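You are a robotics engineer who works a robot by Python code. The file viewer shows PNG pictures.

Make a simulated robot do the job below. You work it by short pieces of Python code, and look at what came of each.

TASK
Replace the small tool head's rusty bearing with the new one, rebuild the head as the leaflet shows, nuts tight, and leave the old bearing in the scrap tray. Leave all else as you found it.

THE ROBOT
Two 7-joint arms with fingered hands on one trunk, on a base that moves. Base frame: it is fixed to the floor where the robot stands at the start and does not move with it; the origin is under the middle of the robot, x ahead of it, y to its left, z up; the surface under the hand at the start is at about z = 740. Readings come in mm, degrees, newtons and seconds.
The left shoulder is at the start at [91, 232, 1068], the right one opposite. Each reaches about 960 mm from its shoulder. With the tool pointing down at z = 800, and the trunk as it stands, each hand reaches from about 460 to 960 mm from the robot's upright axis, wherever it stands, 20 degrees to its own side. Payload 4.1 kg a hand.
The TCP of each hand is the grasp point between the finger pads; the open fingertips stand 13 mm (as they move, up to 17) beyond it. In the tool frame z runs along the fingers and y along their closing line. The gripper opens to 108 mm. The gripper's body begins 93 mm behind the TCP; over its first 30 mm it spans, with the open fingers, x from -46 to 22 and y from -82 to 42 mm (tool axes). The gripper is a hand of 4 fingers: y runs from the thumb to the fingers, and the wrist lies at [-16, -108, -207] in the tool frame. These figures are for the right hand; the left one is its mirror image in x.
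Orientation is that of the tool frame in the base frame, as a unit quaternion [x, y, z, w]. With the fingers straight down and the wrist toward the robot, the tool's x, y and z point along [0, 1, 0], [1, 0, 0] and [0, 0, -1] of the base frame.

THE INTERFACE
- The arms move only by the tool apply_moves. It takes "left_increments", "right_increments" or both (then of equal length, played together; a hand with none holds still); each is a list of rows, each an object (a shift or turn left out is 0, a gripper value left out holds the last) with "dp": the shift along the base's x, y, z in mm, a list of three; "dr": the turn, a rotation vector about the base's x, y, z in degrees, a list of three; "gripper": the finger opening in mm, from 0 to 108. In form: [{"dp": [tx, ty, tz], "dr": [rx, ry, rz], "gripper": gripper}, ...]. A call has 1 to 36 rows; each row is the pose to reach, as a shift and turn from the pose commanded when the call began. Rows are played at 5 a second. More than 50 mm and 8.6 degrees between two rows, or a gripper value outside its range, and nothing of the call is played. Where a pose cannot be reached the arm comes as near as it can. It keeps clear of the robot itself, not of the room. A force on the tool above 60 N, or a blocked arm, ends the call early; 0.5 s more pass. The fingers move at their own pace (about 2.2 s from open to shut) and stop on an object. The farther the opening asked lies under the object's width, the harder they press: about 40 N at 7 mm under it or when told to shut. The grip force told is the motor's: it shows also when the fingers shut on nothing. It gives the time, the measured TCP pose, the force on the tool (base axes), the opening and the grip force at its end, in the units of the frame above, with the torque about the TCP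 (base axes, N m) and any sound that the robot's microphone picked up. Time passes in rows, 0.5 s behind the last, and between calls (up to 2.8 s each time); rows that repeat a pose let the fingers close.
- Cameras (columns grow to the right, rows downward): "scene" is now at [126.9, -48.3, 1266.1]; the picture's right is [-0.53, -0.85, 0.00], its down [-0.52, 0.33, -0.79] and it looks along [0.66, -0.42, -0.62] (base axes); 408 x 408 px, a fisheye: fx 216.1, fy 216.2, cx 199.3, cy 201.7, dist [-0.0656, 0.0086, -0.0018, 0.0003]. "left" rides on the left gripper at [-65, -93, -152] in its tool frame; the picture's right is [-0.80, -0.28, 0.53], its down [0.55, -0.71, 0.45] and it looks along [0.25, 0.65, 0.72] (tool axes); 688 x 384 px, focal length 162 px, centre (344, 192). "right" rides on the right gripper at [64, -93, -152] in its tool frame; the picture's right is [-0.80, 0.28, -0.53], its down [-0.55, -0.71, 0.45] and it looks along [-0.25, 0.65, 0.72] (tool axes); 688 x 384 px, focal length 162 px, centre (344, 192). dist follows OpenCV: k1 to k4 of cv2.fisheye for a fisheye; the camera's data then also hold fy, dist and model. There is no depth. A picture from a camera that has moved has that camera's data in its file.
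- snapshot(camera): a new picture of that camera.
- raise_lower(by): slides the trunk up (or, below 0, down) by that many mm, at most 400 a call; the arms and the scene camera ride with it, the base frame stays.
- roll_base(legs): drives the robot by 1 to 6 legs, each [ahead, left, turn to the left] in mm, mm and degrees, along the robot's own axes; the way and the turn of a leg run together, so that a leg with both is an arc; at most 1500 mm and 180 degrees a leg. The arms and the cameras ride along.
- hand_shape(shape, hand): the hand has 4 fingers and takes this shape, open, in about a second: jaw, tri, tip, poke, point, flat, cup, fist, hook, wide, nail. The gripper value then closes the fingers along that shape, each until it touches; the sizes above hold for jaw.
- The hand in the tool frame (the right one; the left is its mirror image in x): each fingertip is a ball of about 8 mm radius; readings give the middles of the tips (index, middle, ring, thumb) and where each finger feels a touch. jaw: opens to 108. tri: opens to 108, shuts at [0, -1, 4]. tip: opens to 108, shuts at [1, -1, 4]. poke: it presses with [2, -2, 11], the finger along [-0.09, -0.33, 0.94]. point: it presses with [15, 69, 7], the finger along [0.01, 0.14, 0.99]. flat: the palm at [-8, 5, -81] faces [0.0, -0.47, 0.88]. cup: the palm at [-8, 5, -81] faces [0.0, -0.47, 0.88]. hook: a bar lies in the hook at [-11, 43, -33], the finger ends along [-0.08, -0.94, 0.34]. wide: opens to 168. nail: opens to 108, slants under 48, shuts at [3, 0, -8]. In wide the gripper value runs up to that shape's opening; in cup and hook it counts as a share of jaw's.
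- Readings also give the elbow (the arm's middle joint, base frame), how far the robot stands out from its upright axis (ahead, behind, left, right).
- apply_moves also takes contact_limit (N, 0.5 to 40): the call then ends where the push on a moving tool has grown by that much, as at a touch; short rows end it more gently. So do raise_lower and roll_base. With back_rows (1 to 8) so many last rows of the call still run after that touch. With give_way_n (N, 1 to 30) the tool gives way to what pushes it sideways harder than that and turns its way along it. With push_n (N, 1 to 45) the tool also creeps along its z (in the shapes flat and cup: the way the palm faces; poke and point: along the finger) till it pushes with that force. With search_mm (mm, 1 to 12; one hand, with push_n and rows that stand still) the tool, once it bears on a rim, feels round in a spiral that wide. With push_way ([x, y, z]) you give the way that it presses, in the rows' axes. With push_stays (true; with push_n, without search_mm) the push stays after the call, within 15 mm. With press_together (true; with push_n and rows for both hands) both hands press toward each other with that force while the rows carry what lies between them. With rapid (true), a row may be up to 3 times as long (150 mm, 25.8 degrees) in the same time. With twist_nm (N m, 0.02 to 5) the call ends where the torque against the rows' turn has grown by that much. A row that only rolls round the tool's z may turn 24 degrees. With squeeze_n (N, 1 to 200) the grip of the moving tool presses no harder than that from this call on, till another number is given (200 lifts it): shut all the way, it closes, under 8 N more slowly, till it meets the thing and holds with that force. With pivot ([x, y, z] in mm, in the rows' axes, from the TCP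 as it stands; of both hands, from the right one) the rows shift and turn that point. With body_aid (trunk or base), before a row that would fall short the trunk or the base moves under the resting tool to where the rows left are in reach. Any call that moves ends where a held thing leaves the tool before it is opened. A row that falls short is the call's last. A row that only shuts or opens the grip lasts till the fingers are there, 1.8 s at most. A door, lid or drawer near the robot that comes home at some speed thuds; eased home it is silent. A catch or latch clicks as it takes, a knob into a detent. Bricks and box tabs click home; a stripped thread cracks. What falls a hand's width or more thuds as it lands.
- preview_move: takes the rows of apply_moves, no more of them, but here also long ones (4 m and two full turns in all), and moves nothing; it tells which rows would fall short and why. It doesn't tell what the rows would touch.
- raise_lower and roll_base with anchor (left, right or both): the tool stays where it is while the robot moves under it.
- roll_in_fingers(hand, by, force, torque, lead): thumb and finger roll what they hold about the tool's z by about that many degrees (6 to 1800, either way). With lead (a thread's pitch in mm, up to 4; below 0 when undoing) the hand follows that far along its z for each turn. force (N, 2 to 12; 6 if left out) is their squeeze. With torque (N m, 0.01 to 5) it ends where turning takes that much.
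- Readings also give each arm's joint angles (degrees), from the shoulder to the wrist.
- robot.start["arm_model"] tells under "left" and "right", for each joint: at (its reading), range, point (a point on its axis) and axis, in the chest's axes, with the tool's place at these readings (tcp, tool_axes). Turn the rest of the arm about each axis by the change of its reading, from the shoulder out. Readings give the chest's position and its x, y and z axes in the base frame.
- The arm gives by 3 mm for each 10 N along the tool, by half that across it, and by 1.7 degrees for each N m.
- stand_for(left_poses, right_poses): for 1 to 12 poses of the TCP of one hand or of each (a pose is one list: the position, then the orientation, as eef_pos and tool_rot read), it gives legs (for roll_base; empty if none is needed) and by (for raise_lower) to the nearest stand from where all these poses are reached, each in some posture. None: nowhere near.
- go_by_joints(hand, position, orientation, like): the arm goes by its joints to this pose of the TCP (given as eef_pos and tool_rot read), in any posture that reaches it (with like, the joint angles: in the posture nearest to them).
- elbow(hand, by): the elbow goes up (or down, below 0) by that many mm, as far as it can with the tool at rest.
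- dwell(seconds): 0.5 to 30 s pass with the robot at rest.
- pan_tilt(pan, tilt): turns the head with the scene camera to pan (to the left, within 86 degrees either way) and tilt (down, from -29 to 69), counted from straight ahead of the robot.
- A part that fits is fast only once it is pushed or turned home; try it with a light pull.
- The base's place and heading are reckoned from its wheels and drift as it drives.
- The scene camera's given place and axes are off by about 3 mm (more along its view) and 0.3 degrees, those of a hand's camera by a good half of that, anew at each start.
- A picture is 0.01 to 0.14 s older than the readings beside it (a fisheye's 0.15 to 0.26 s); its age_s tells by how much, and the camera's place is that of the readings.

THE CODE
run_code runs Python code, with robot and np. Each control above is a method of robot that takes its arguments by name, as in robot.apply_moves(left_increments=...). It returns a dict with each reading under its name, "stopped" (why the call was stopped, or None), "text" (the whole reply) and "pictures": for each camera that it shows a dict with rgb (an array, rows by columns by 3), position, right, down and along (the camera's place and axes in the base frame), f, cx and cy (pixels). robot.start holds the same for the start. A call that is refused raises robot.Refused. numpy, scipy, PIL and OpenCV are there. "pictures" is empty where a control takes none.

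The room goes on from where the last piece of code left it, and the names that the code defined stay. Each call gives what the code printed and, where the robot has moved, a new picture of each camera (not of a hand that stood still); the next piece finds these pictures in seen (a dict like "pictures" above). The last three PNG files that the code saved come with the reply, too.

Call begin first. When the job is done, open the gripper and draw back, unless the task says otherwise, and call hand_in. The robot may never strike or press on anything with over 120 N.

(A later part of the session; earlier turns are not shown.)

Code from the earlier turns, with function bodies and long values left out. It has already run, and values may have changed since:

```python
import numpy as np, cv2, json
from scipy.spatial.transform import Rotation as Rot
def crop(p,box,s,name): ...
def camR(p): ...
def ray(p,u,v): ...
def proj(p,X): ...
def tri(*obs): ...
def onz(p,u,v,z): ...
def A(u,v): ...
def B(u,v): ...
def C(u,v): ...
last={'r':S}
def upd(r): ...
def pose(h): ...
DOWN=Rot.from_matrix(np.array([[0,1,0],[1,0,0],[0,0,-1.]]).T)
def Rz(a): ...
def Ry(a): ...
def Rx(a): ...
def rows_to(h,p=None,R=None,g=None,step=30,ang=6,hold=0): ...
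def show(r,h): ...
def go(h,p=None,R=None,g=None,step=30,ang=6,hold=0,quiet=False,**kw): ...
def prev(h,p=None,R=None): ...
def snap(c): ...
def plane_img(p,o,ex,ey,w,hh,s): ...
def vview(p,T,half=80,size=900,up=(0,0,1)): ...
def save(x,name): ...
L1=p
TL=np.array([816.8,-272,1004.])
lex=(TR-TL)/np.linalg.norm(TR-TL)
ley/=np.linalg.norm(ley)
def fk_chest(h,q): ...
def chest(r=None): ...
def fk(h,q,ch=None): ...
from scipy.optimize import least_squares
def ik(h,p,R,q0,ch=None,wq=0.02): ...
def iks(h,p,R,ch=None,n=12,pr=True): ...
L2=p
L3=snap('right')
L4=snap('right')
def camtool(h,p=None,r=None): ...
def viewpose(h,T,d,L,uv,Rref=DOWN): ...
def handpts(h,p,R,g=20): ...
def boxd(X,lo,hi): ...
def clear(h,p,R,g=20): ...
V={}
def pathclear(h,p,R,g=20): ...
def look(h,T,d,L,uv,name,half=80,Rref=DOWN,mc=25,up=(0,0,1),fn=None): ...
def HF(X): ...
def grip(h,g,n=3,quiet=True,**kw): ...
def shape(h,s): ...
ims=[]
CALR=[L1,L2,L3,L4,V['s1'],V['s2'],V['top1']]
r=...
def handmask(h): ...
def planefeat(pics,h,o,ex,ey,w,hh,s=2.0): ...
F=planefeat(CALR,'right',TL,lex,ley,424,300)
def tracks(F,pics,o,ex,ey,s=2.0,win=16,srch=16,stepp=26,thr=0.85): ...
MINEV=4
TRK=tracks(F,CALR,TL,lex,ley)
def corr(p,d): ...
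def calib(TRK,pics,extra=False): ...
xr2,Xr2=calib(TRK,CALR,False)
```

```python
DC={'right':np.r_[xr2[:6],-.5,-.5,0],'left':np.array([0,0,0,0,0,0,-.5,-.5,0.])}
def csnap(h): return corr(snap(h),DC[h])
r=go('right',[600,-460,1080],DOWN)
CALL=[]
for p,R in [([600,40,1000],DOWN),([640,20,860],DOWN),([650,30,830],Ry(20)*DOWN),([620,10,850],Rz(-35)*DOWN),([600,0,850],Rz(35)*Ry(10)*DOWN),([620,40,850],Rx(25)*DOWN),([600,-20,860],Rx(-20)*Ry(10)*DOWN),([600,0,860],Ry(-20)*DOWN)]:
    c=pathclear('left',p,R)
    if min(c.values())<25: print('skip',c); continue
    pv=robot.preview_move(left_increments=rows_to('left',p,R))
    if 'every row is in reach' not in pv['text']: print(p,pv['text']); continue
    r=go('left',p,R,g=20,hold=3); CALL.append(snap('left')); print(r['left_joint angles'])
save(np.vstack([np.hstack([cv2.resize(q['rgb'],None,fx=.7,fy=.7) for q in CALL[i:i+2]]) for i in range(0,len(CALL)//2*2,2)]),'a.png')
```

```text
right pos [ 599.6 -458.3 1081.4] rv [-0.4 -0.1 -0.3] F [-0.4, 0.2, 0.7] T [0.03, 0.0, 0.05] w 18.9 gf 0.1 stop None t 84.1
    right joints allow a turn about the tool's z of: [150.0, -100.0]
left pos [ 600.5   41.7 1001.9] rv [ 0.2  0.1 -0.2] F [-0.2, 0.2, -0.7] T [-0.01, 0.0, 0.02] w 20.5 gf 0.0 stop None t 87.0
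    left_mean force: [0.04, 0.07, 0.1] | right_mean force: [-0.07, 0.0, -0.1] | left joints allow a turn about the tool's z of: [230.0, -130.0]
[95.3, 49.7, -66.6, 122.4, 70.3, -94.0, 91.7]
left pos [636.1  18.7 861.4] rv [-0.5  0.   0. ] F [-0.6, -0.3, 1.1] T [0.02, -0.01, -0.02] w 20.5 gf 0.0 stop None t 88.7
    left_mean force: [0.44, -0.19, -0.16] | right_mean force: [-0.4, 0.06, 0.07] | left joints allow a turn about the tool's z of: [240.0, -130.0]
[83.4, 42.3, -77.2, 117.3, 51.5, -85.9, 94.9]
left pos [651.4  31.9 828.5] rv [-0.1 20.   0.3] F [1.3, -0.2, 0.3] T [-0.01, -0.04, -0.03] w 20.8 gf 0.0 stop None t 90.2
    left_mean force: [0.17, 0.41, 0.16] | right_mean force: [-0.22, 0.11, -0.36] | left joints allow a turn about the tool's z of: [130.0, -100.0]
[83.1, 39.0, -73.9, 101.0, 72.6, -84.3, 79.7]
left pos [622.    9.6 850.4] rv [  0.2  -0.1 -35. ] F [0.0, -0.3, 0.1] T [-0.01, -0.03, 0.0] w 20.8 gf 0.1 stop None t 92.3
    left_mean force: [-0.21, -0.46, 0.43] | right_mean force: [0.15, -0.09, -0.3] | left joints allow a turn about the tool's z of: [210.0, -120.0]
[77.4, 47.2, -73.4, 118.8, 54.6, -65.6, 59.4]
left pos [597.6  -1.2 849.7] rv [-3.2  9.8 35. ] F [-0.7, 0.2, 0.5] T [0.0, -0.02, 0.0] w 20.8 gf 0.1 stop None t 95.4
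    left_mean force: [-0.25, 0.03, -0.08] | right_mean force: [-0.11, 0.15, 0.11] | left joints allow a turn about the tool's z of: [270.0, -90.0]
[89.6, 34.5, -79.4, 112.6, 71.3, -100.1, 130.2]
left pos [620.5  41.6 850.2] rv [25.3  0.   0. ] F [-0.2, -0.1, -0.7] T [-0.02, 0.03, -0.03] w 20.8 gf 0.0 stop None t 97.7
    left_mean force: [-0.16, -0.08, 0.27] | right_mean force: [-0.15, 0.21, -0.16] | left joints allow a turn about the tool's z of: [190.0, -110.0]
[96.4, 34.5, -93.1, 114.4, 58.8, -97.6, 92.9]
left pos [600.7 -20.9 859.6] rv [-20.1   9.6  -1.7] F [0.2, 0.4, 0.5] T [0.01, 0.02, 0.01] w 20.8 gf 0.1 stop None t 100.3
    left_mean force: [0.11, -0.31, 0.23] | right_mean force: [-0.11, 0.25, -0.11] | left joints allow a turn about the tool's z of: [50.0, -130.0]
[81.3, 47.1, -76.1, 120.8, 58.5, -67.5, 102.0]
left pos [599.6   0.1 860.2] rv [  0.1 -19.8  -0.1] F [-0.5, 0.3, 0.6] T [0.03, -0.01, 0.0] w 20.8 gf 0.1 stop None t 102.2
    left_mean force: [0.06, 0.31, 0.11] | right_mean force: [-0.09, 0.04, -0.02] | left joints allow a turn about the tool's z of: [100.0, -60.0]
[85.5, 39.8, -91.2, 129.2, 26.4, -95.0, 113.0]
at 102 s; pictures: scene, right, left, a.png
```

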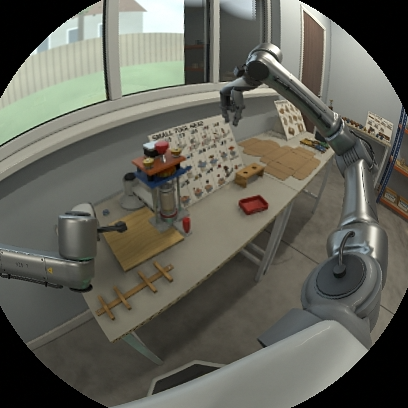

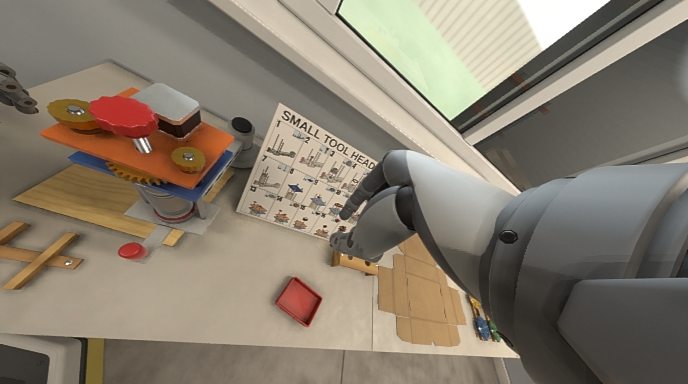

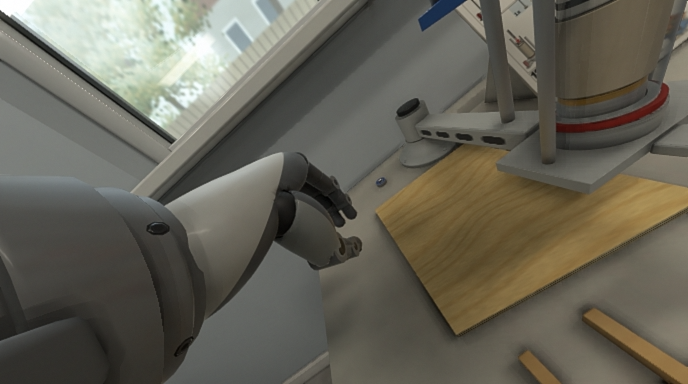

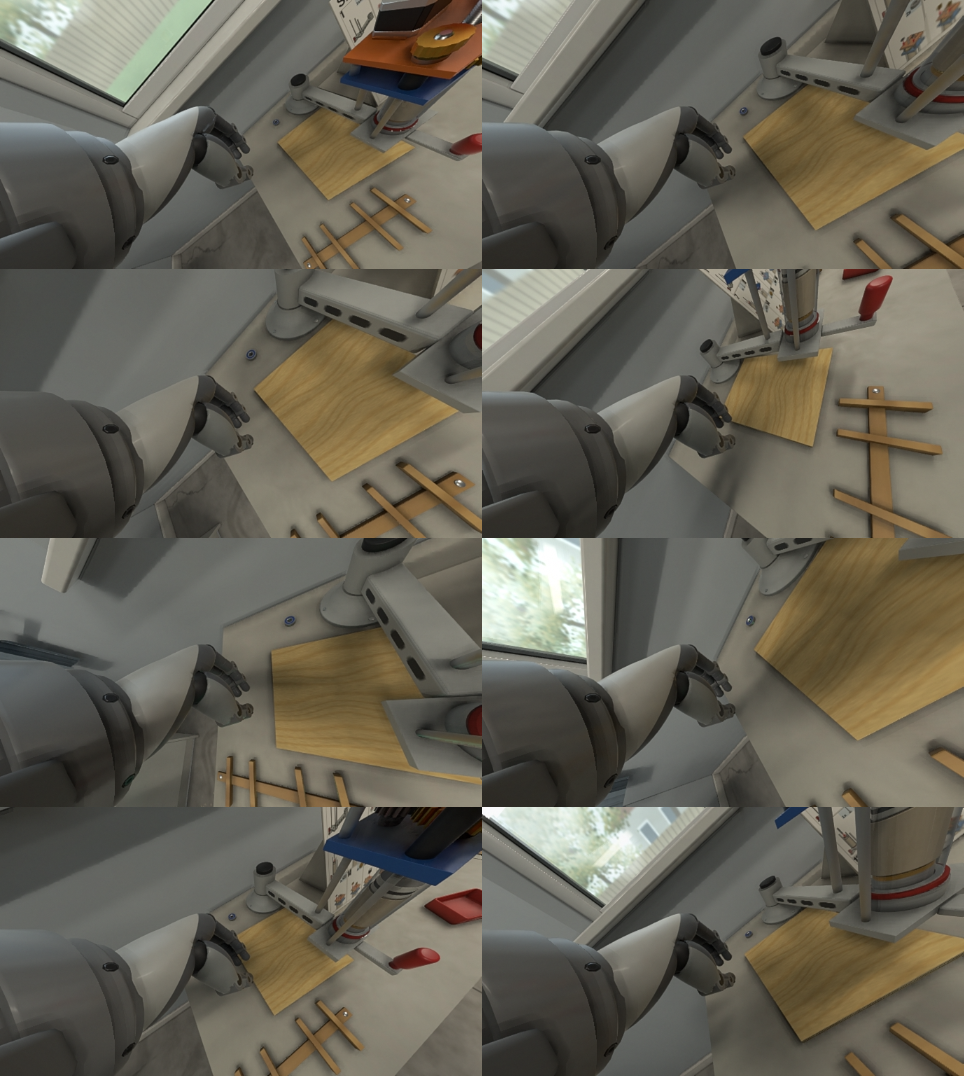

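```python
bo=np.array([760,20,750.]);bex=np.array([0,-1,0.]);bey=np.array([-1,0,0.])
FB=planefeat(CALL,'left',bo,bex,bey,260,290)
save(np.vstack([np.hstack([cv2.resize(f[0],None,fx=.6,fy=.6) for f in FB[i:i+4]]) for i in (0,4)]),'a.png')
MINEV=0.04
TL_=tracks(FB,CALL,bo,bex,bey,win=24,srch=14,stepp=20,thr=0.8)
TL_=[(X,ob) for X,ob in TL_ if X[1]>-150]
print(len(TL_),np.bincount([i for X,ob in TL_ for i,_ in ob]))
xl,Xl=calib(TL_,CALL,False)
print(np.median(Xl[:,2]),np.std(Xl[:,2]))
```

```text
192 [131 156 142 105 151 171 104 117]
d [-1.11 -2.    1.27 -0.38  0.09 -0.07 -0.5  -0.5  -0.  ] sd [0.67 0.73 0.82 0.13 0.12 0.14 0.5  0.5  0.5 ] med err 0.21614246993516417
[[-0.4  -0.21 -0.13 -0.12  0.1   0.06]
 [-0.29 -0.62 -0.35 -0.07  0.01  0.12]
 [ 0.14  0.32 -0.52  0.08 -0.17 -0.12]
 [ 0.27  0.23  0.31  0.03 -0.08 -0.11]
 [ 0.05 -0.03  0.62 -0.04  0.13 -0.02]
 [ 0.31  0.28 -0.71  0.1  -0.09  0.06]
 [-0.18  0.05  0.49 -0.03  0.09 -0.03]
 [ 0.05 -0.1   0.34 -0.03  0.02  0.03]]
751.7355416004357 4.987268138801261
at 102 s; pictures: a.png
```

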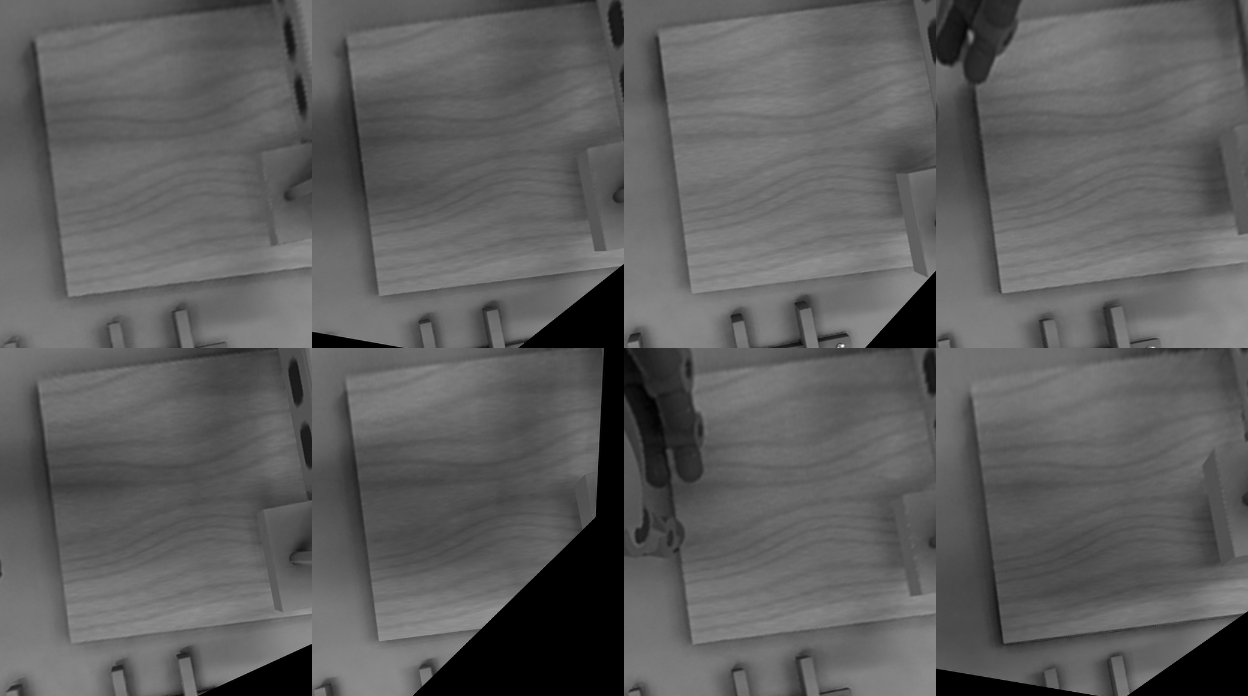

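```python
DC['left']=np.r_[xl[:6],-.5,-.5,0]
r=go('left',[620,20,950],DOWN)
T=[600,-230,1015]
for d,L,uv in [((0.5,-1,-0.3),170,(550,150)),((0.2,-1,-0.25),170,(550,150)),((1,-0.7,-0.25),170,(550,150))]:
    p,R=viewpose('left',T,d,L,uv); print(p,(R*DOWN.inv()).as_rotvec(degrees=True),clear('left',p,R)); prev('left',p,R)
look('left',T,(0.5,-1,-0.3),170,(550,150),'l1',fn='a.png')
```

```text
left pos [620.5  18.6 951.7] rv [-0.5  0.   0.1] F [-1.0, 0.1, -0.3] T [-0.01, -0.01, 0.0] w 20.8 gf 0.0 stop None t 103.5
    left joints allow a turn about the tool's z of: [240.0, -130.0]
[ 660.5 -102.5  924.4] [-32.5 -16.   -0.7] {'head': 46, 'top': 106, 'handle': 105, 'table': 150, 'leaf': 186}
every row is in reach
left fingertips at the last pose, as now bent (base frame): [[678.0, -108.0, 928.0], [679.0, -93.0, 918.0], [680.0, -77.0, 913.0], [643.0, -103.0, 914.0]]
[ 674.  -124.8  907.5] [-38.   -4.9 -10.7] {'head': 28, 'top': 100, 'handle': 72, 'table': 129, 'leaf': 155}
every row is in reach
left fingertips at the last pose, as now bent (base frame): [[690.0, -134.0, 909.0], [693.0, -120.0, 899.0], [697.0, -105.0, 892.0], [656.0, -121.0, 900.0]]
[617.7 -75.  953.5] [-20.9 -36.2  18. ] {'head': 78, 'top': 114, 'handle': 146, 'table': 178, 'leaf': 241}
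every row is in reach
left fingertips at the last pose, as now bent (base frame): [[636.0, -74.0, 961.0], [632.0, -59.0, 953.0], [627.0, -42.0, 949.0], [605.0, -80.0, 939.0]]
left pos [660.6 -99.7 921.4] rv [-32.2 -15.9  -1.1] F [-0.4, 0.4, 0.2] T [0.01, -0.03, -0.02] w 20.8 gf 0.0 stop None t 105.3
    left_mean force: [0.29, -0.63, 0.32] | right_mean force: [-0.03, 0.08, 0.5] | left joints allow a turn about the tool's z of: [360.0, -80.0]
[77.2, 37.0, -75.5, 115.3, 22.2, -68.4, 117.9]
at 105 s; pictures: scene, left, a.png
```

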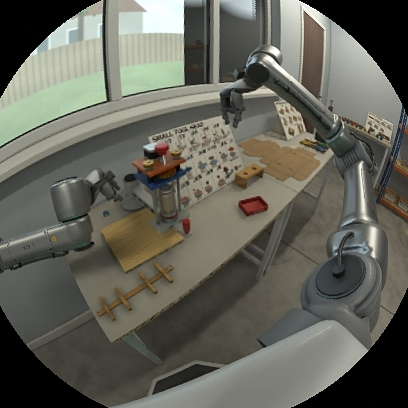

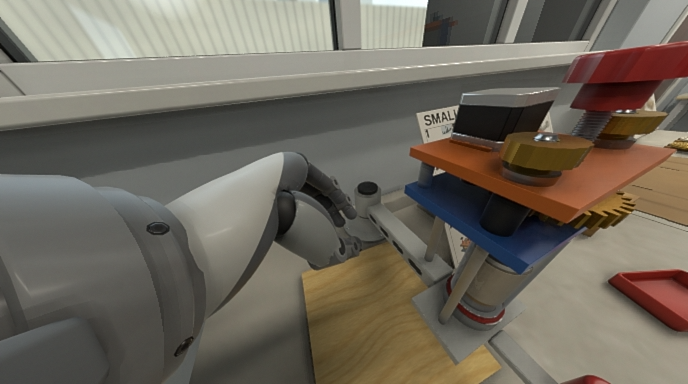

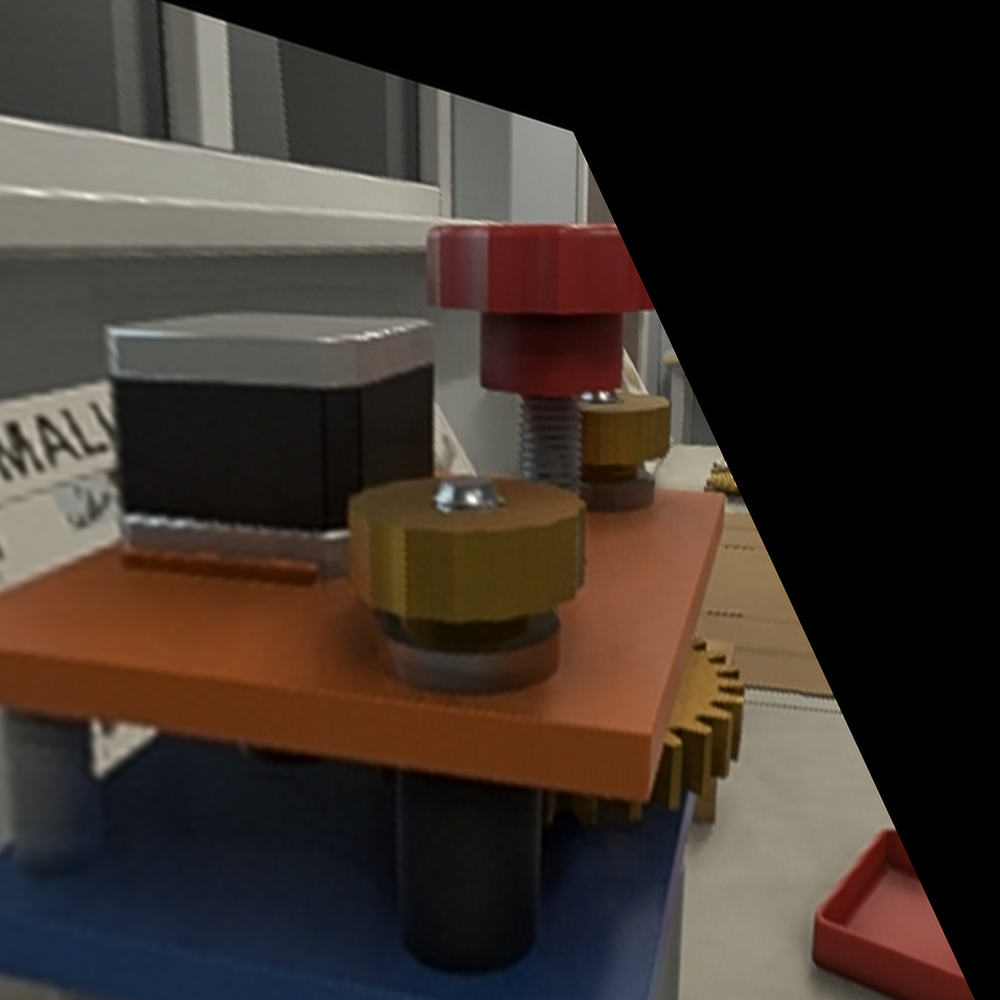

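```python
HAND={'top1':'right','s1':'right','s2':'right','l1':'left'}
VC={k:corr(V[k],DC[h]) for k,h in HAND.items()}
VC['s1']=corr(VC['s1'],xr2[9+24:15+24]);VC['s2']=corr(VC['s2'],xr2[9+30:15+30]);VC['top1']=corr(VC['top1'],xr2[9+36:15+36])
def ob(k,u,v):
    o,d=ray(V[k+'v'],u,v); uv=proj(V[k],o+100*d); return (VC[k],uv[0],uv[1])
print('studR',tri(ob('top1',803,549),ob('s1',758,567),ob('s2',711,397),ob('l1',597,392)))
print('FR',tri(ob('top1',873,701),ob('s1',757,876),ob('s2',669,684),ob('l1',724,495)))
print('FRb',tri(ob('s1',752,905),ob('s2',667,757)))
print('BR',tri(ob('top1',848,127),ob('s1',957,471)))
print('knob',tri(ob('top1',465,551),ob('s1',467,271),ob('l1',550,226)))
print('hole',tri(ob('s1',475,580),ob('s2',464,516)))
print('FL',onz(*ob('l1',652,737),1004),'BL',onz(*ob('top1',198,177),1004),'studL',onz(*ob('l1',467,483),1027))
def circ(c,r,z=None,n=48):
    a=np.linspace(0,2*np.pi,n+1); return np.c_[c[0]+r*np.cos(a),c[1]+r*np.sin(a),np.full(n+1,c[2] if z is None else z)]
def draw(v,curves,col=(0,255,0)):
    im=v['rgb'].copy()
    for c in curves:
        q=proj(v,c)
        if np.abs(q).max()<1e4: cv2.polylines(im,[np.round(q*16).astype(np.int32)],False,col,1,cv2.LINE_AA,4)
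    return im
```

```text
studR (array([ 604.3, -275.6, 1028.3]), [0.3, 0.2, 0.4, 0.5])
FR (array([ 583.1, -293.8, 1005.3]), [0.5, 0.6, 0.6, 0.7])
FRb (array([ 584.3, -293.3,  996.9]), [0.1, 0.1])
BR (array([ 676.8, -275.9, 1006.5]), [0.2, 0.2])
knob (array([ 595.7, -233.4, 1058.4]), [0.4, 0.5, 0.4])
hole (array([ 595.6, -233.3, 1005.7]), [0.1, 0.1])
FL [ 561.3 -183.  1004. ] BL [ 656.  -160.9 1004. ] studL [ 589.9 -195.2 1027. ]
at 105 s; pictures: none, as the robot has not moved
```

```python
HC=np.array([595.7,-233.4,0]);HY=10.9
def HW(x,y,z): return HC+Rz(HY).apply([x,y,z])
def rect(x0,x1,y0,y1,z): return np.array([HW(x0,y0,z),HW(x1,y0,z),HW(x1,y1,z),HW(x0,y1,z),HW(x0,y0,z)])
print(HF([583.1,-293.8,1005.3]),HF([676.8,-275.9,1006.5]),HF([604.3,-275.6,1028.3]),HF(onz(*ob('l1',652,737),1005.6)),HF(onz(*ob('top1',198,177),1005.6)))
def model():
    C_=[rect(-24,72,-57,57,1005.6),rect(-24,72,-57,57,997.6),rect(-24,72,-57,57,969.6),rect(24,66,-21,21,1043.6),rect(24,66,-21,21,1005.6)]
    for y in (-43,43):
        C_+=[circ(HW(0,y,1005.6),11),circ(HW(0,y,1010.6),11),circ(HW(0,y,1014.6),14),circ(HW(0,y,1025.6),14),circ(HW(0,y,1028.3),2.5),circ(HW(0,y,969.6),9)]
    C_+=[circ(HW(0,0,1058.4),19),circ(HW(0,0,1045),19),circ(HW(0,0,1033),11),circ(HW(0,0,1005.6),5),circ(HW(0,0,979),32),circ(HW(0,0,989),32)]
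    return C_
for k,fn,up in (('top1','a.png',(1,.19,0)),('s2','b.png',(0,0,1)),('l1','c.png',(0,0,1))):
    save(draw(vview(VC[k],[606,-232,1012],75,1100,up),model()),fn)
```

```text
[ -23.8  -56.9 1005.3] [  71.6  -57.1 1006.5] [   0.5  -43.1 1028.3] [ -24.6   59.3 1005.6] [  72.2   59.  1005.6]
at 105 s; pictures: a.png, b.png, c.png
```

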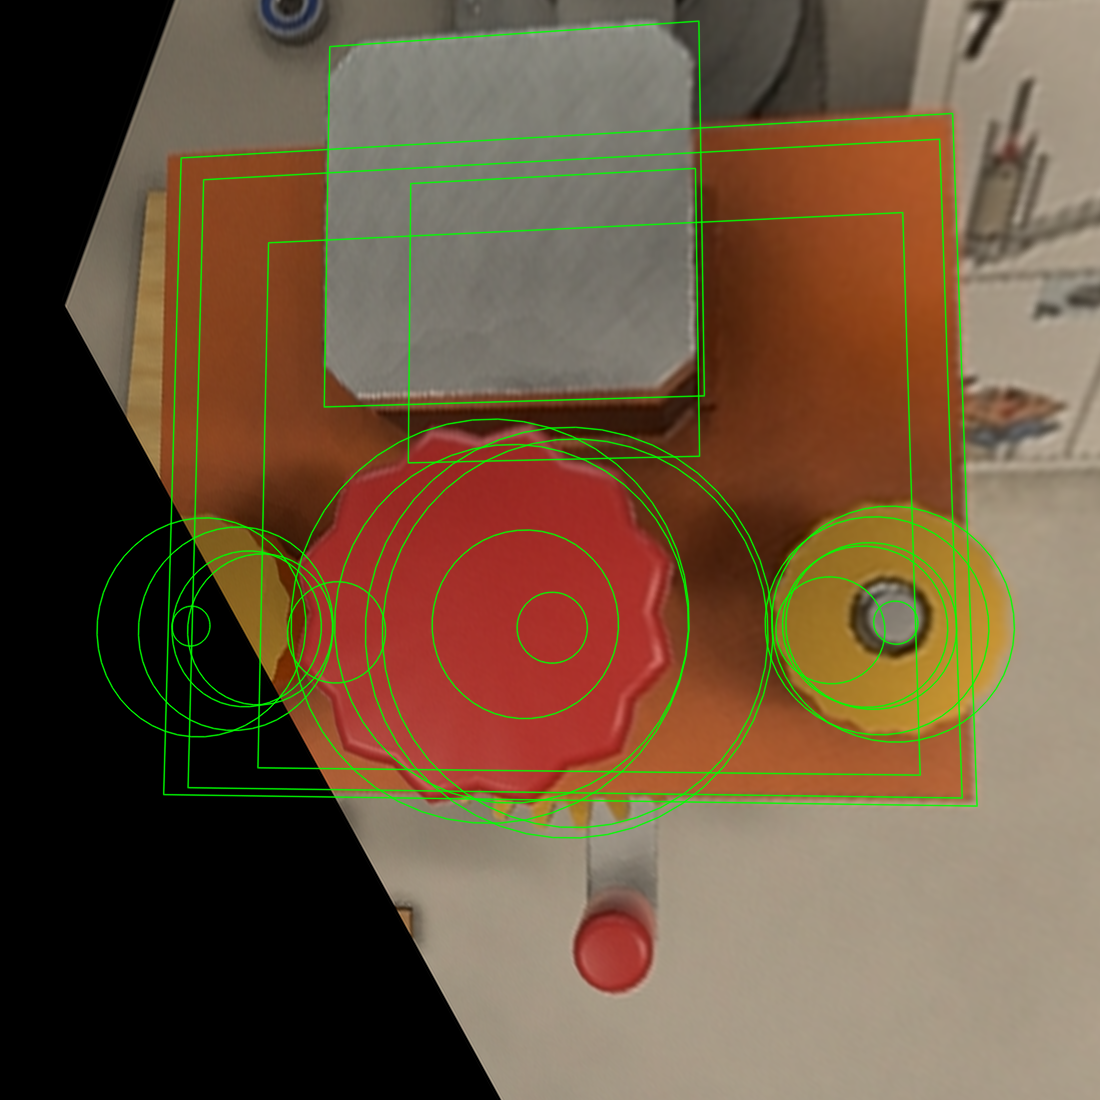

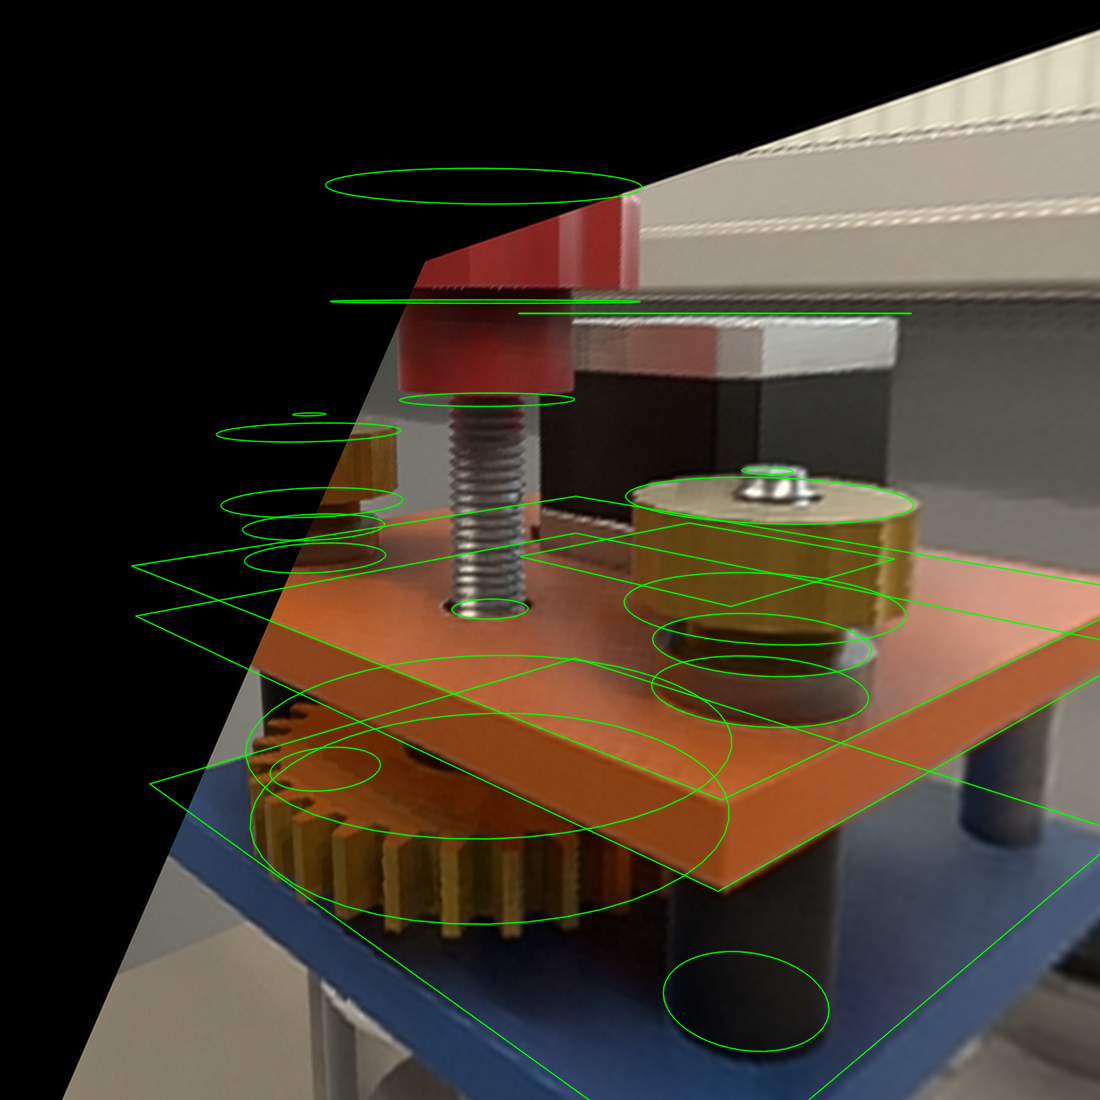

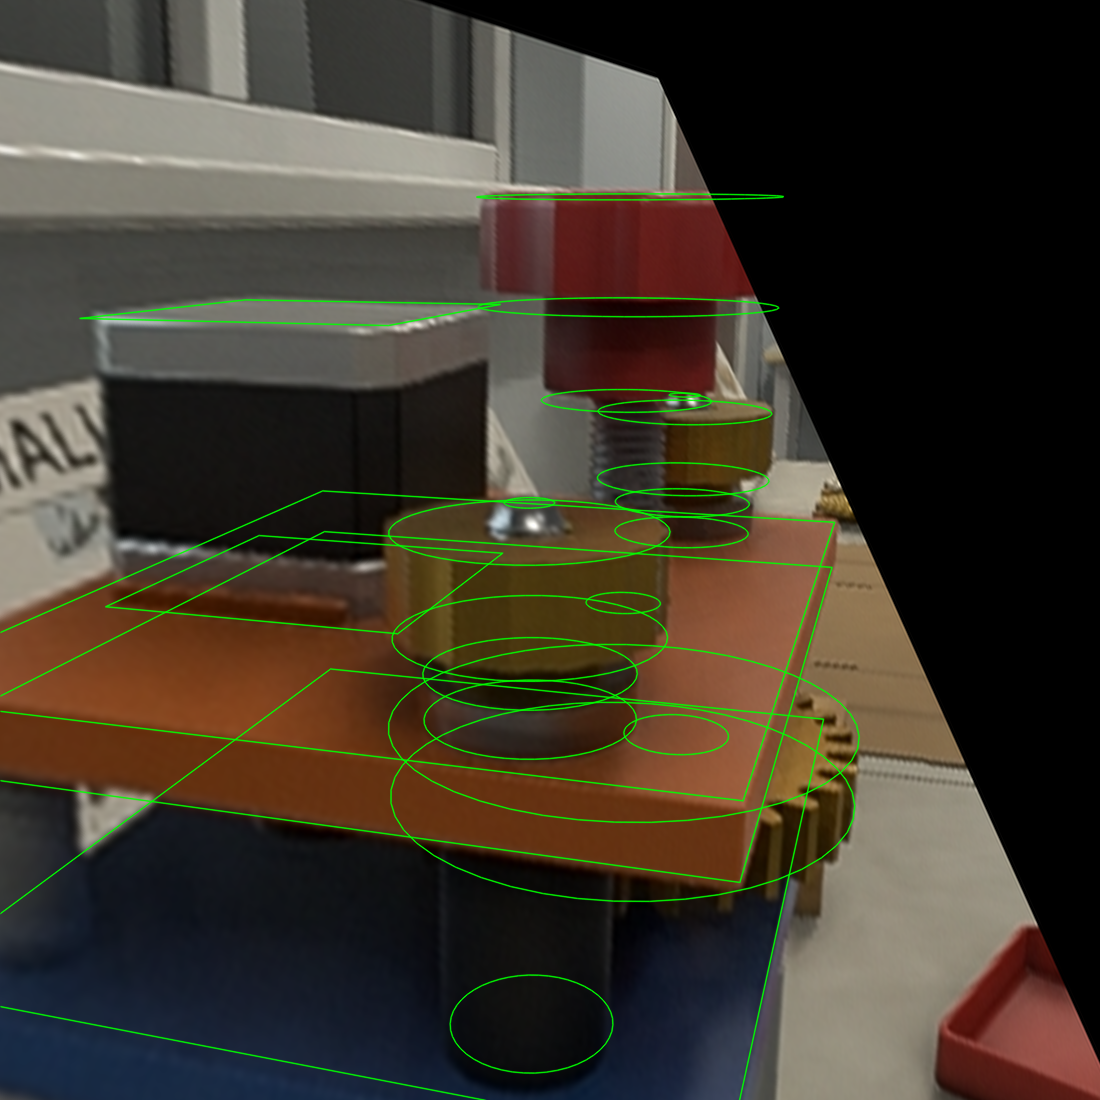

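```python
def top_img(p,cx,cy,z,hx,hy,s):
    return plane_img(p,[cx+hx,cy+hy,z],np.array([0,-1.,0]),np.array([-1.,0,0]),2*hy,2*hx,s)
def gridded(im,cx,cy,hx,hy,s,st=20):
    im=im.copy()
    for x in np.arange(np.ceil((cx-hx)/st)*st,cx+hx,st):
        v=int(round((cx+hx-x)*s)); cv2.line(im,(0,v),(12,v),(0,255,0),1); cv2.putText(im,'%d'%x,(14,v+4),0,.4,(0,255,0),1)
        for y in np.arange(np.ceil((cy-hy)/st)*st,cy+hy,st):
            u=int(round((cy+hy-y)*s)); cv2.drawMarker(im,(u,v),(0,255,0),cv2.MARKER_CROSS,4,1)
    for y in np.arange(np.ceil((cy-hy)/st)*st,cy+hy,st):
        u=int(round((cy+hy-y)*s)); cv2.putText(im,'%d'%y,(u-16,12),0,.4,(0,255,0),1)
    return im
def topv(p,cx,cy,z,hx,hy,s,st=20): return gridded(top_img(p,cx,cy,z,hx,hy,s),cx,cy,hx,hy,s,st)
cl=[corr(corr(p,xl[9+6*i:15+6*i]),DC['left']) for i,p in enumerate(CALL)]
cr=[corr(corr(p,xr2[9+6*i:15+6*i]),DC['right']) for i,p in enumerate(CALR)]
save(np.vstack([topv(cl[i],455,-50,760,90,150,3.5) for i in (3,6)]),'a.png')
save(np.vstack([np.hstack([topv(cr[i],700,-675,798,45,70,4.5) for i in (1,2)]),np.hstack([topv(cr[i],700,-675,798,45,70,4.5) for i in (3,12)])]),'b.png')
save(np.vstack([np.hstack([topv(cl[i],818,-53,748,30,30,8,10) for i in (2,4)]),np.hstack([topv(q,818,-53,748,30,30,8,10) for q in (cl[3],cr[0])])]),'c.png')
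```

```text
at 105 s; pictures: a.png, b.png, c.png
```

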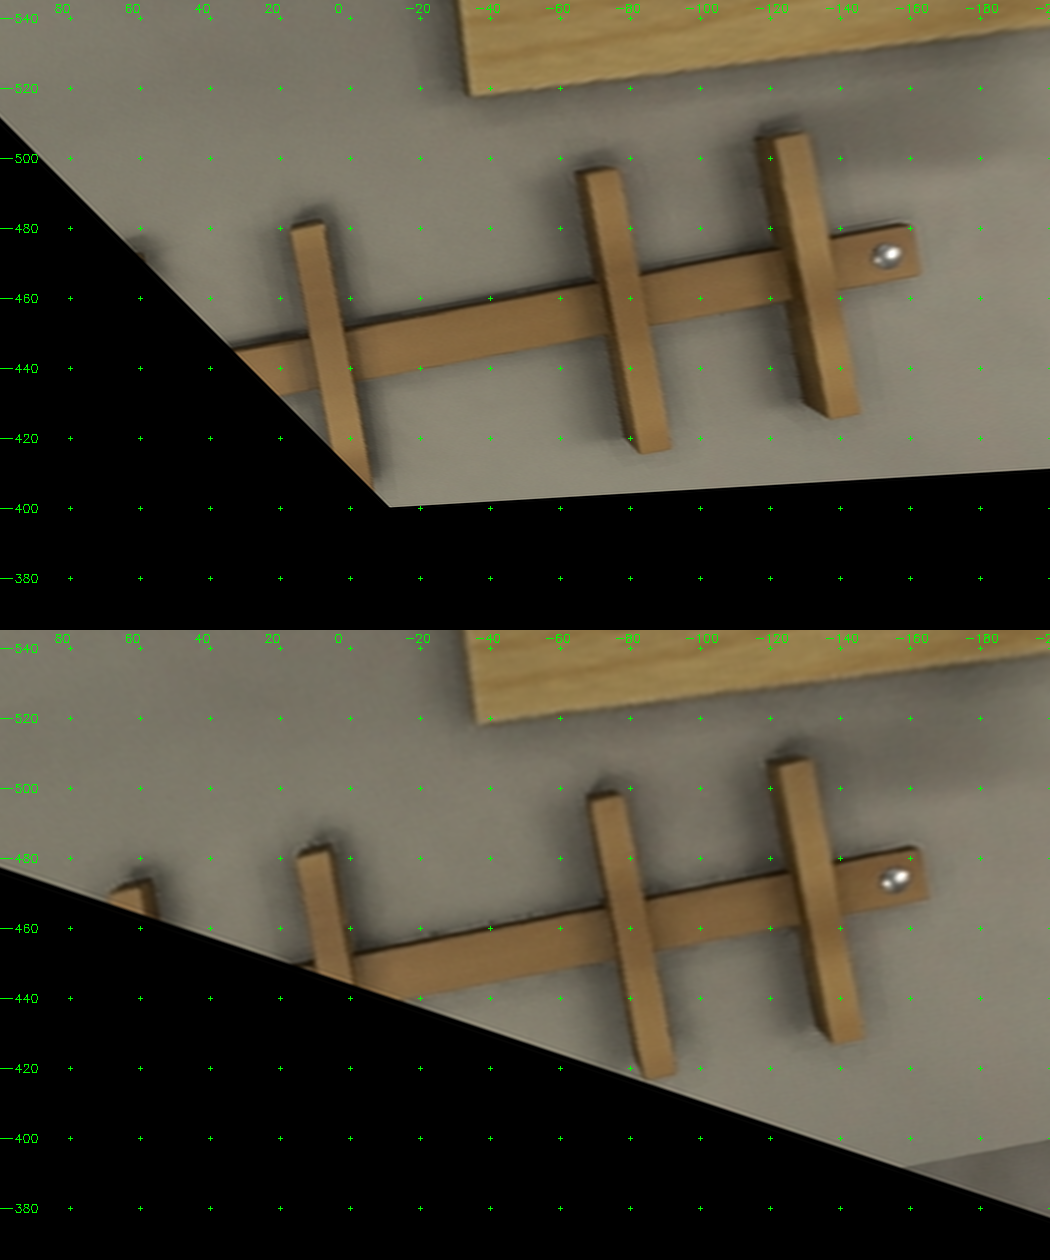

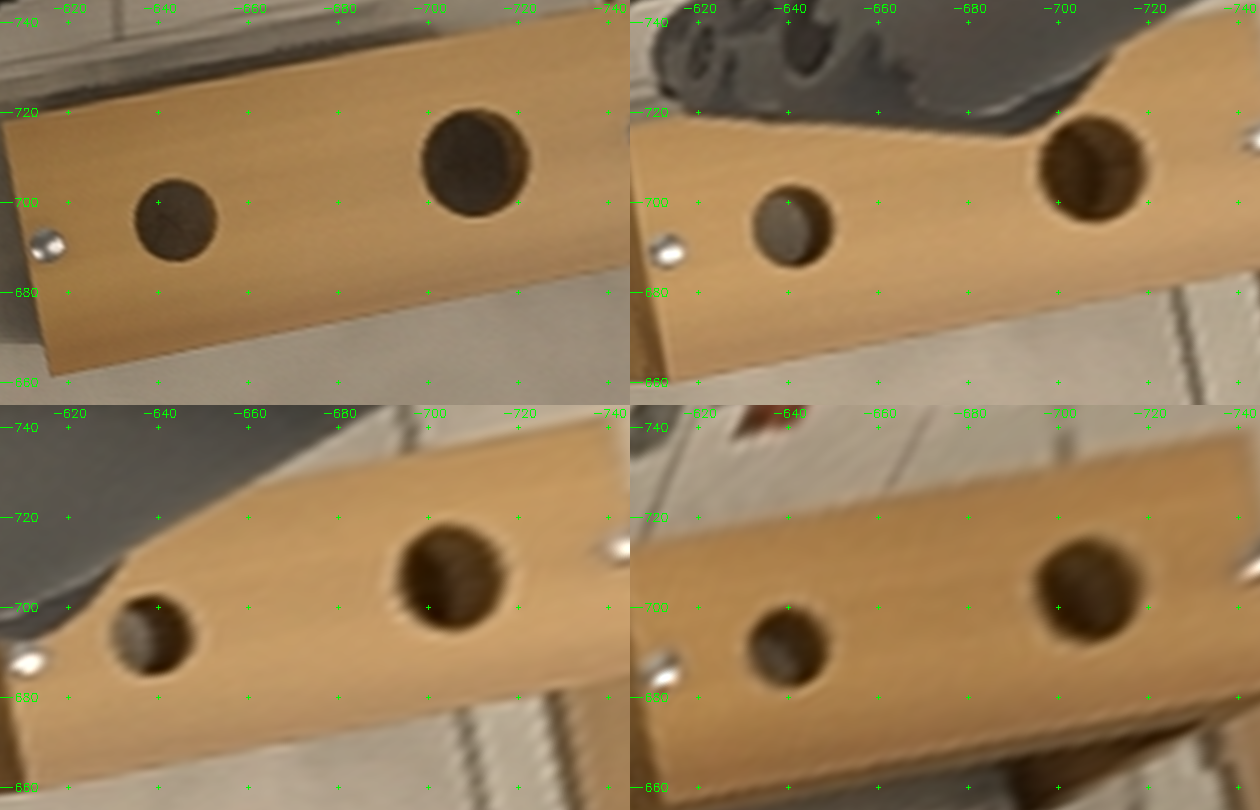

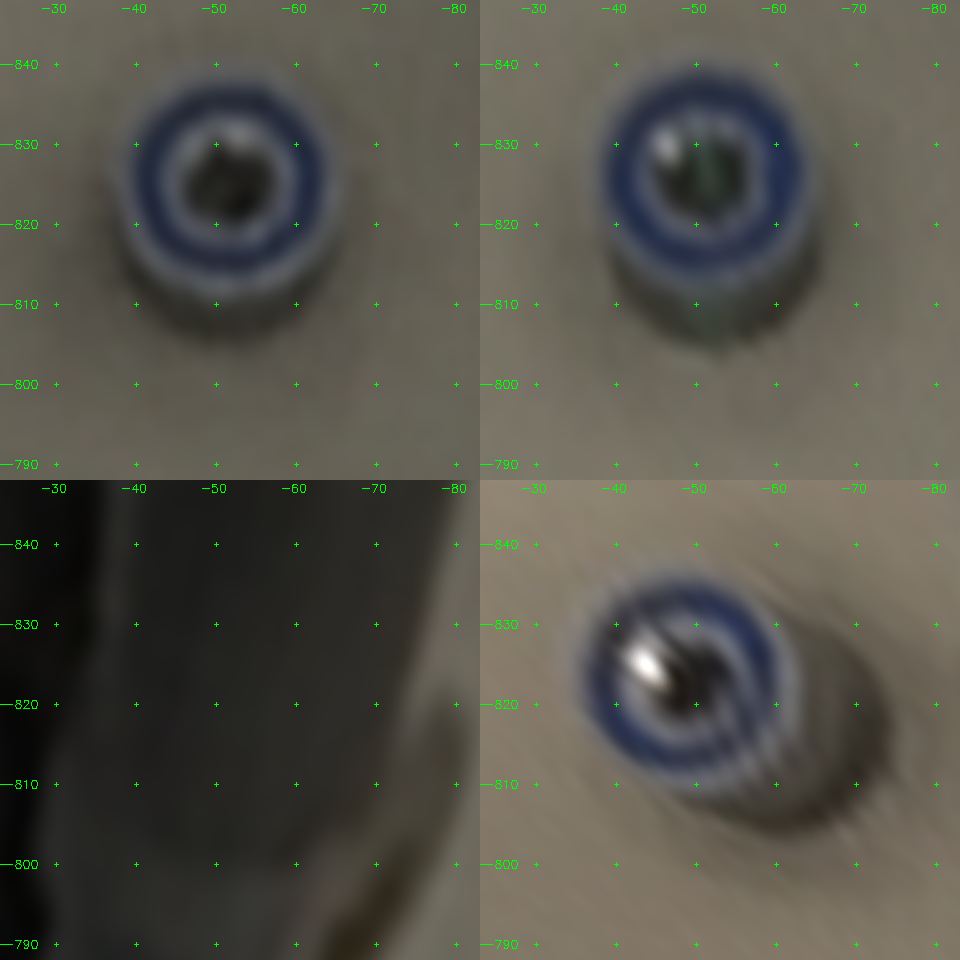

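```python
def obx(p,X): uv=proj(p,np.array(X,float)); return (p,uv[0],uv[1])
def tv(p,cx,cy,z,hx,hy,s,u,v): return obx(p,[cx+hx-v/s,cy+hy-u/s,z])
H1=tri(tv(cr[1],700,-675,798,45,70,4.5,175,220),tv(cr[2],700,-675,798,45,70,4.5,793-630,226),tv(cr[3],700,-675,798,45,70,4.5,152,635-405),tv(cr[12],700,-675,798,45,70,4.5,788-630,647-405))
H2=tri(tv(cr[1],700,-675,798,45,70,4.5,475,163),tv(cr[2],700,-675,798,45,70,4.5,1093-630,168),tv(cr[3],700,-675,798,45,70,4.5,451,577-405),tv(cr[12],700,-675,798,45,70,4.5,1087-630,589-405))
print(H1,H2)
NB=tri(tv(cl[2],818,-53,748,30,30,8,229,180),tv(cl[4],818,-53,748,30,30,8,705-480,172),tv(cr[0],818,-53,748,30,30,8,682-480,675-480));print(NB)
print('rack',tri(tv(cl[3],455,-50,760,90,150,3.5,790,135),tv(cl[6],455,-50,760,90,150,3.5,795,762-630)),tri(tv(cl[3],455,-50,760,90,150,3.5,655,451),tv(cl[6],455,-50,760,90,150,3.5,661,1077-630)))
print('sill',tri((VC['l1'],*proj(V['l1'],ray(V['l1v'],200,190)[0]+ray(V['l1v'],200,190)[1]*100)),(VC['l1'],100,100))[0] if 0 else '')
for nm,p,y in [('knob',HW(0,0,1056),101),('motor',HW(45,0,1035),101),('nutR',HW(0,-43,1024),11),('nutL',HW(0,43,1024),11),('nutL',HW(0,43,1024),60),('spot',[520,-400,755],101),('spot',[620,-400,755],101),('spot',[620,-400,755],11),('stand',[709,-711,820],11),('stand',[709,-711,820],-79),('stand',[709,-711,820],101)]:
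    print(nm,y); q,e,m=ik('right',np.array(p,float),Rz(y)*DOWN,[70,75,-45,100,80,-70,20],wq=0.05); print('   ',q,round(e,1),round(m),fk('right',q)[2][3])
```

```text
(array([ 695.7, -645. ,  791.9]), [0.3, 0.1, 0.2, 0.2]) (array([ 708.9, -713.4,  792. ]), [0.2, 0.2, 0.2, 0.0])
(array([822.7, -51.6, 751.1]), [0.3, 0.8, 1.0])
rack (array([ 506.3, -130.2,  751.7]), [0.1, 0.1]) (array([411.8, -91.7, 747.9]), [0.3, 0.3])
sill 
knob 101
    [ 87.6  68.7 -53.3  91.2 133.  -89.8 -48.9] 0.0 25 [ 351.4 -501.  1156.1]
motor 101
    [ 88.2  62.7 -56.   82.2 130.  -90.5 -53.4] 0.0 24 [ 380.3 -472.8 1148.1]
nutR 11
    [ 82.9  83.5 -60.3 125.1  80.5 -72.5  54.3] 0.0 19 [ 272.5 -558.7 1157. ]
nutL 11
    [ 98.2  77.1 -75.6 129.8  78.2 -71.2  68.7] 0.0 14 [ 307.8 -521.1 1199. ]
nutL 60
    [ 80.3  74.4 -51.  116.4 106.2 -67.7   3.5] 0.0 28 [ 320.7 -533.1 1135.2]
spot 101
    [ 39.1  79.  -40.  101.8 120.1 -77.6 -76.2] 0.0 37 [ 228.7 -591.  1013.5]
spot 101
    [ 55.3  67.2 -51.3  78.3 119.5 -84.  -82.7] 0.0 31 [ 318.2 -540.1 1007.2]
spot 11
    [ 36.2  80.  -49.7 115.6  53.4 -48.8  43.8] 0.0 28 [ 216.1 -595.1 1006.5]
stand 11
    [ 62.7  62.4 -31.7  25.9  87.4 -67.6 -42.5] 0.1 24 [ 352.8 -514.2 1032.2]
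stand -79
    [ 66.6  67.7 -73.8  55.2  58.9 -75.1  88.1] 0.0 40 [ 339.4 -527.1 1045.5]
stand 101
    [  69.7   59.6  -40.2   20.8   90.7  -94.6 -124.7] 88.2 19 [ 377.8 -490.  1053.5]
at 105 s; pictures: none, as the robot has not moved
```

```python
def goto(h,p,R,g=None,tol=0.8,**kw):
    r=go(h,p,R,g=g,hold=3,quiet=True,**kw)
    for i in range(2):
        if r['stopped']: break
        p1,R1=pose(h)
        if np.linalg.norm(p1-p)<tol and (R1*R.inv()).magnitude()<np.radians(0.35): break
        r=go(h,p,R,hold=2,quiet=True)
    show(r,h); return r
def rel(h,dp=(0,0,0),dr=(0,0,0),n=1,hold=2,g=None,quiet=False,**kw):
    rows=[]
    for i in list(range(1,n+1))+[n]*hold:
        row={'dp':(np.asarray(dp,float)*i/n).tolist(),'dr':(np.asarray(dr,float)*i/n).tolist()}
        if g is not None: row['gripper']=float(g)
        rows.append(row)
    r=upd(robot.apply_moves(**{h+'_increments':rows},**kw))
    if not quiet: show(r,h)
    return r
W={}
def watch(T,half=45,curves=(),fn='a.png',size=700,half2=None,tips=None):
    ims=[]
    for h in ('left','right'):
        W[h]=csnap(h); v=vview(W[h],T,half if h=='left' or not half2 else half2,size); W[h+'v']=v
        cs=list(curves)
        if tips:
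            p,R=pose(tips)
            for t in last['r'][tips+'_fingertips']:
                X=p+R.apply(t); a=np.linspace(0,6.3,30); cs.append(X+8*np.outer(np.cos(a),v['right'])+8*np.outer(np.sin(a),v['down']))
        ims.append(draw(v,cs))
    save(np.hstack(ims),fn)
p,R=viewpose('left',[600,-230,1045],(0.45,-1,-0.2),165,(530,160)); print(p,pathclear('left',p,R)); go('left',p,R,hold=2)
OBS1=(p,R)
shape('right','tri'); grip('right',52)
R101=Rz(HY+90)*DOWN
go('right',[590,-330,1150],Rz(60)*DOWN)
goto('right',HW(-1,0,1110),R101)
print(last['r']['right_joint angles'],last['r']['right_fingertips'])
watch(HW(0,0,1085),70,tips='right')
```

```text
[ 670.1 -127.2  949.3] {'head': 22, 'top': 72, 'handle': 101, 'table': 148, 'leaf': 164}
left pos [ 670.9 -127.9  948.7] rv [-40.  -17.6  -4.1] F [-0.3, -0.1, 0.2] T [0.01, -0.01, -0.01] w 20.8 gf 0.0 stop None t 106.4
    left_mean force: [-0.14, -0.09, 0.08] | right_mean force: [0.21, -0.15, -0.02] | left joints allow a turn about the tool's z of: [360.0, -90.0]
right pos [ 588.4 -332.4 1149.9] rv [ 0.4  0.3 60.3] F [-0.3, -0.5, 0.7] T [0.0, -0.02, 0.01] w 51.5 gf 0.1 stop None t 112.2
    right joints allow a turn about the tool's z of: [200.0, -50.0]
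right pos [ 593.6 -232.1 1111.1] rv [  0.1  -0.3 100.6] F [0.2, -0.7, 0.7] T [0.0, -0.01, 0.01] w 51.5 gf 0.0 stop None t 115.9
    left_mean force: [-0.04, 0.0, -0.23] | right_mean force: [-0.24, 0.32, 0.09] | right joints allow a turn about the tool's z of: [250.0, -40.0]
[82.5, 60.9, -31.2, 87.7, 125.6, -103.9, -37.9] [[8.5, 34.5, 3.7], [-10.2, 33.3, 3.8], [-26.9, -7.4, -59.7], [-2.8, -33.7, 2.7]]
at 116 s; pictures: scene, right, left, a.png
```

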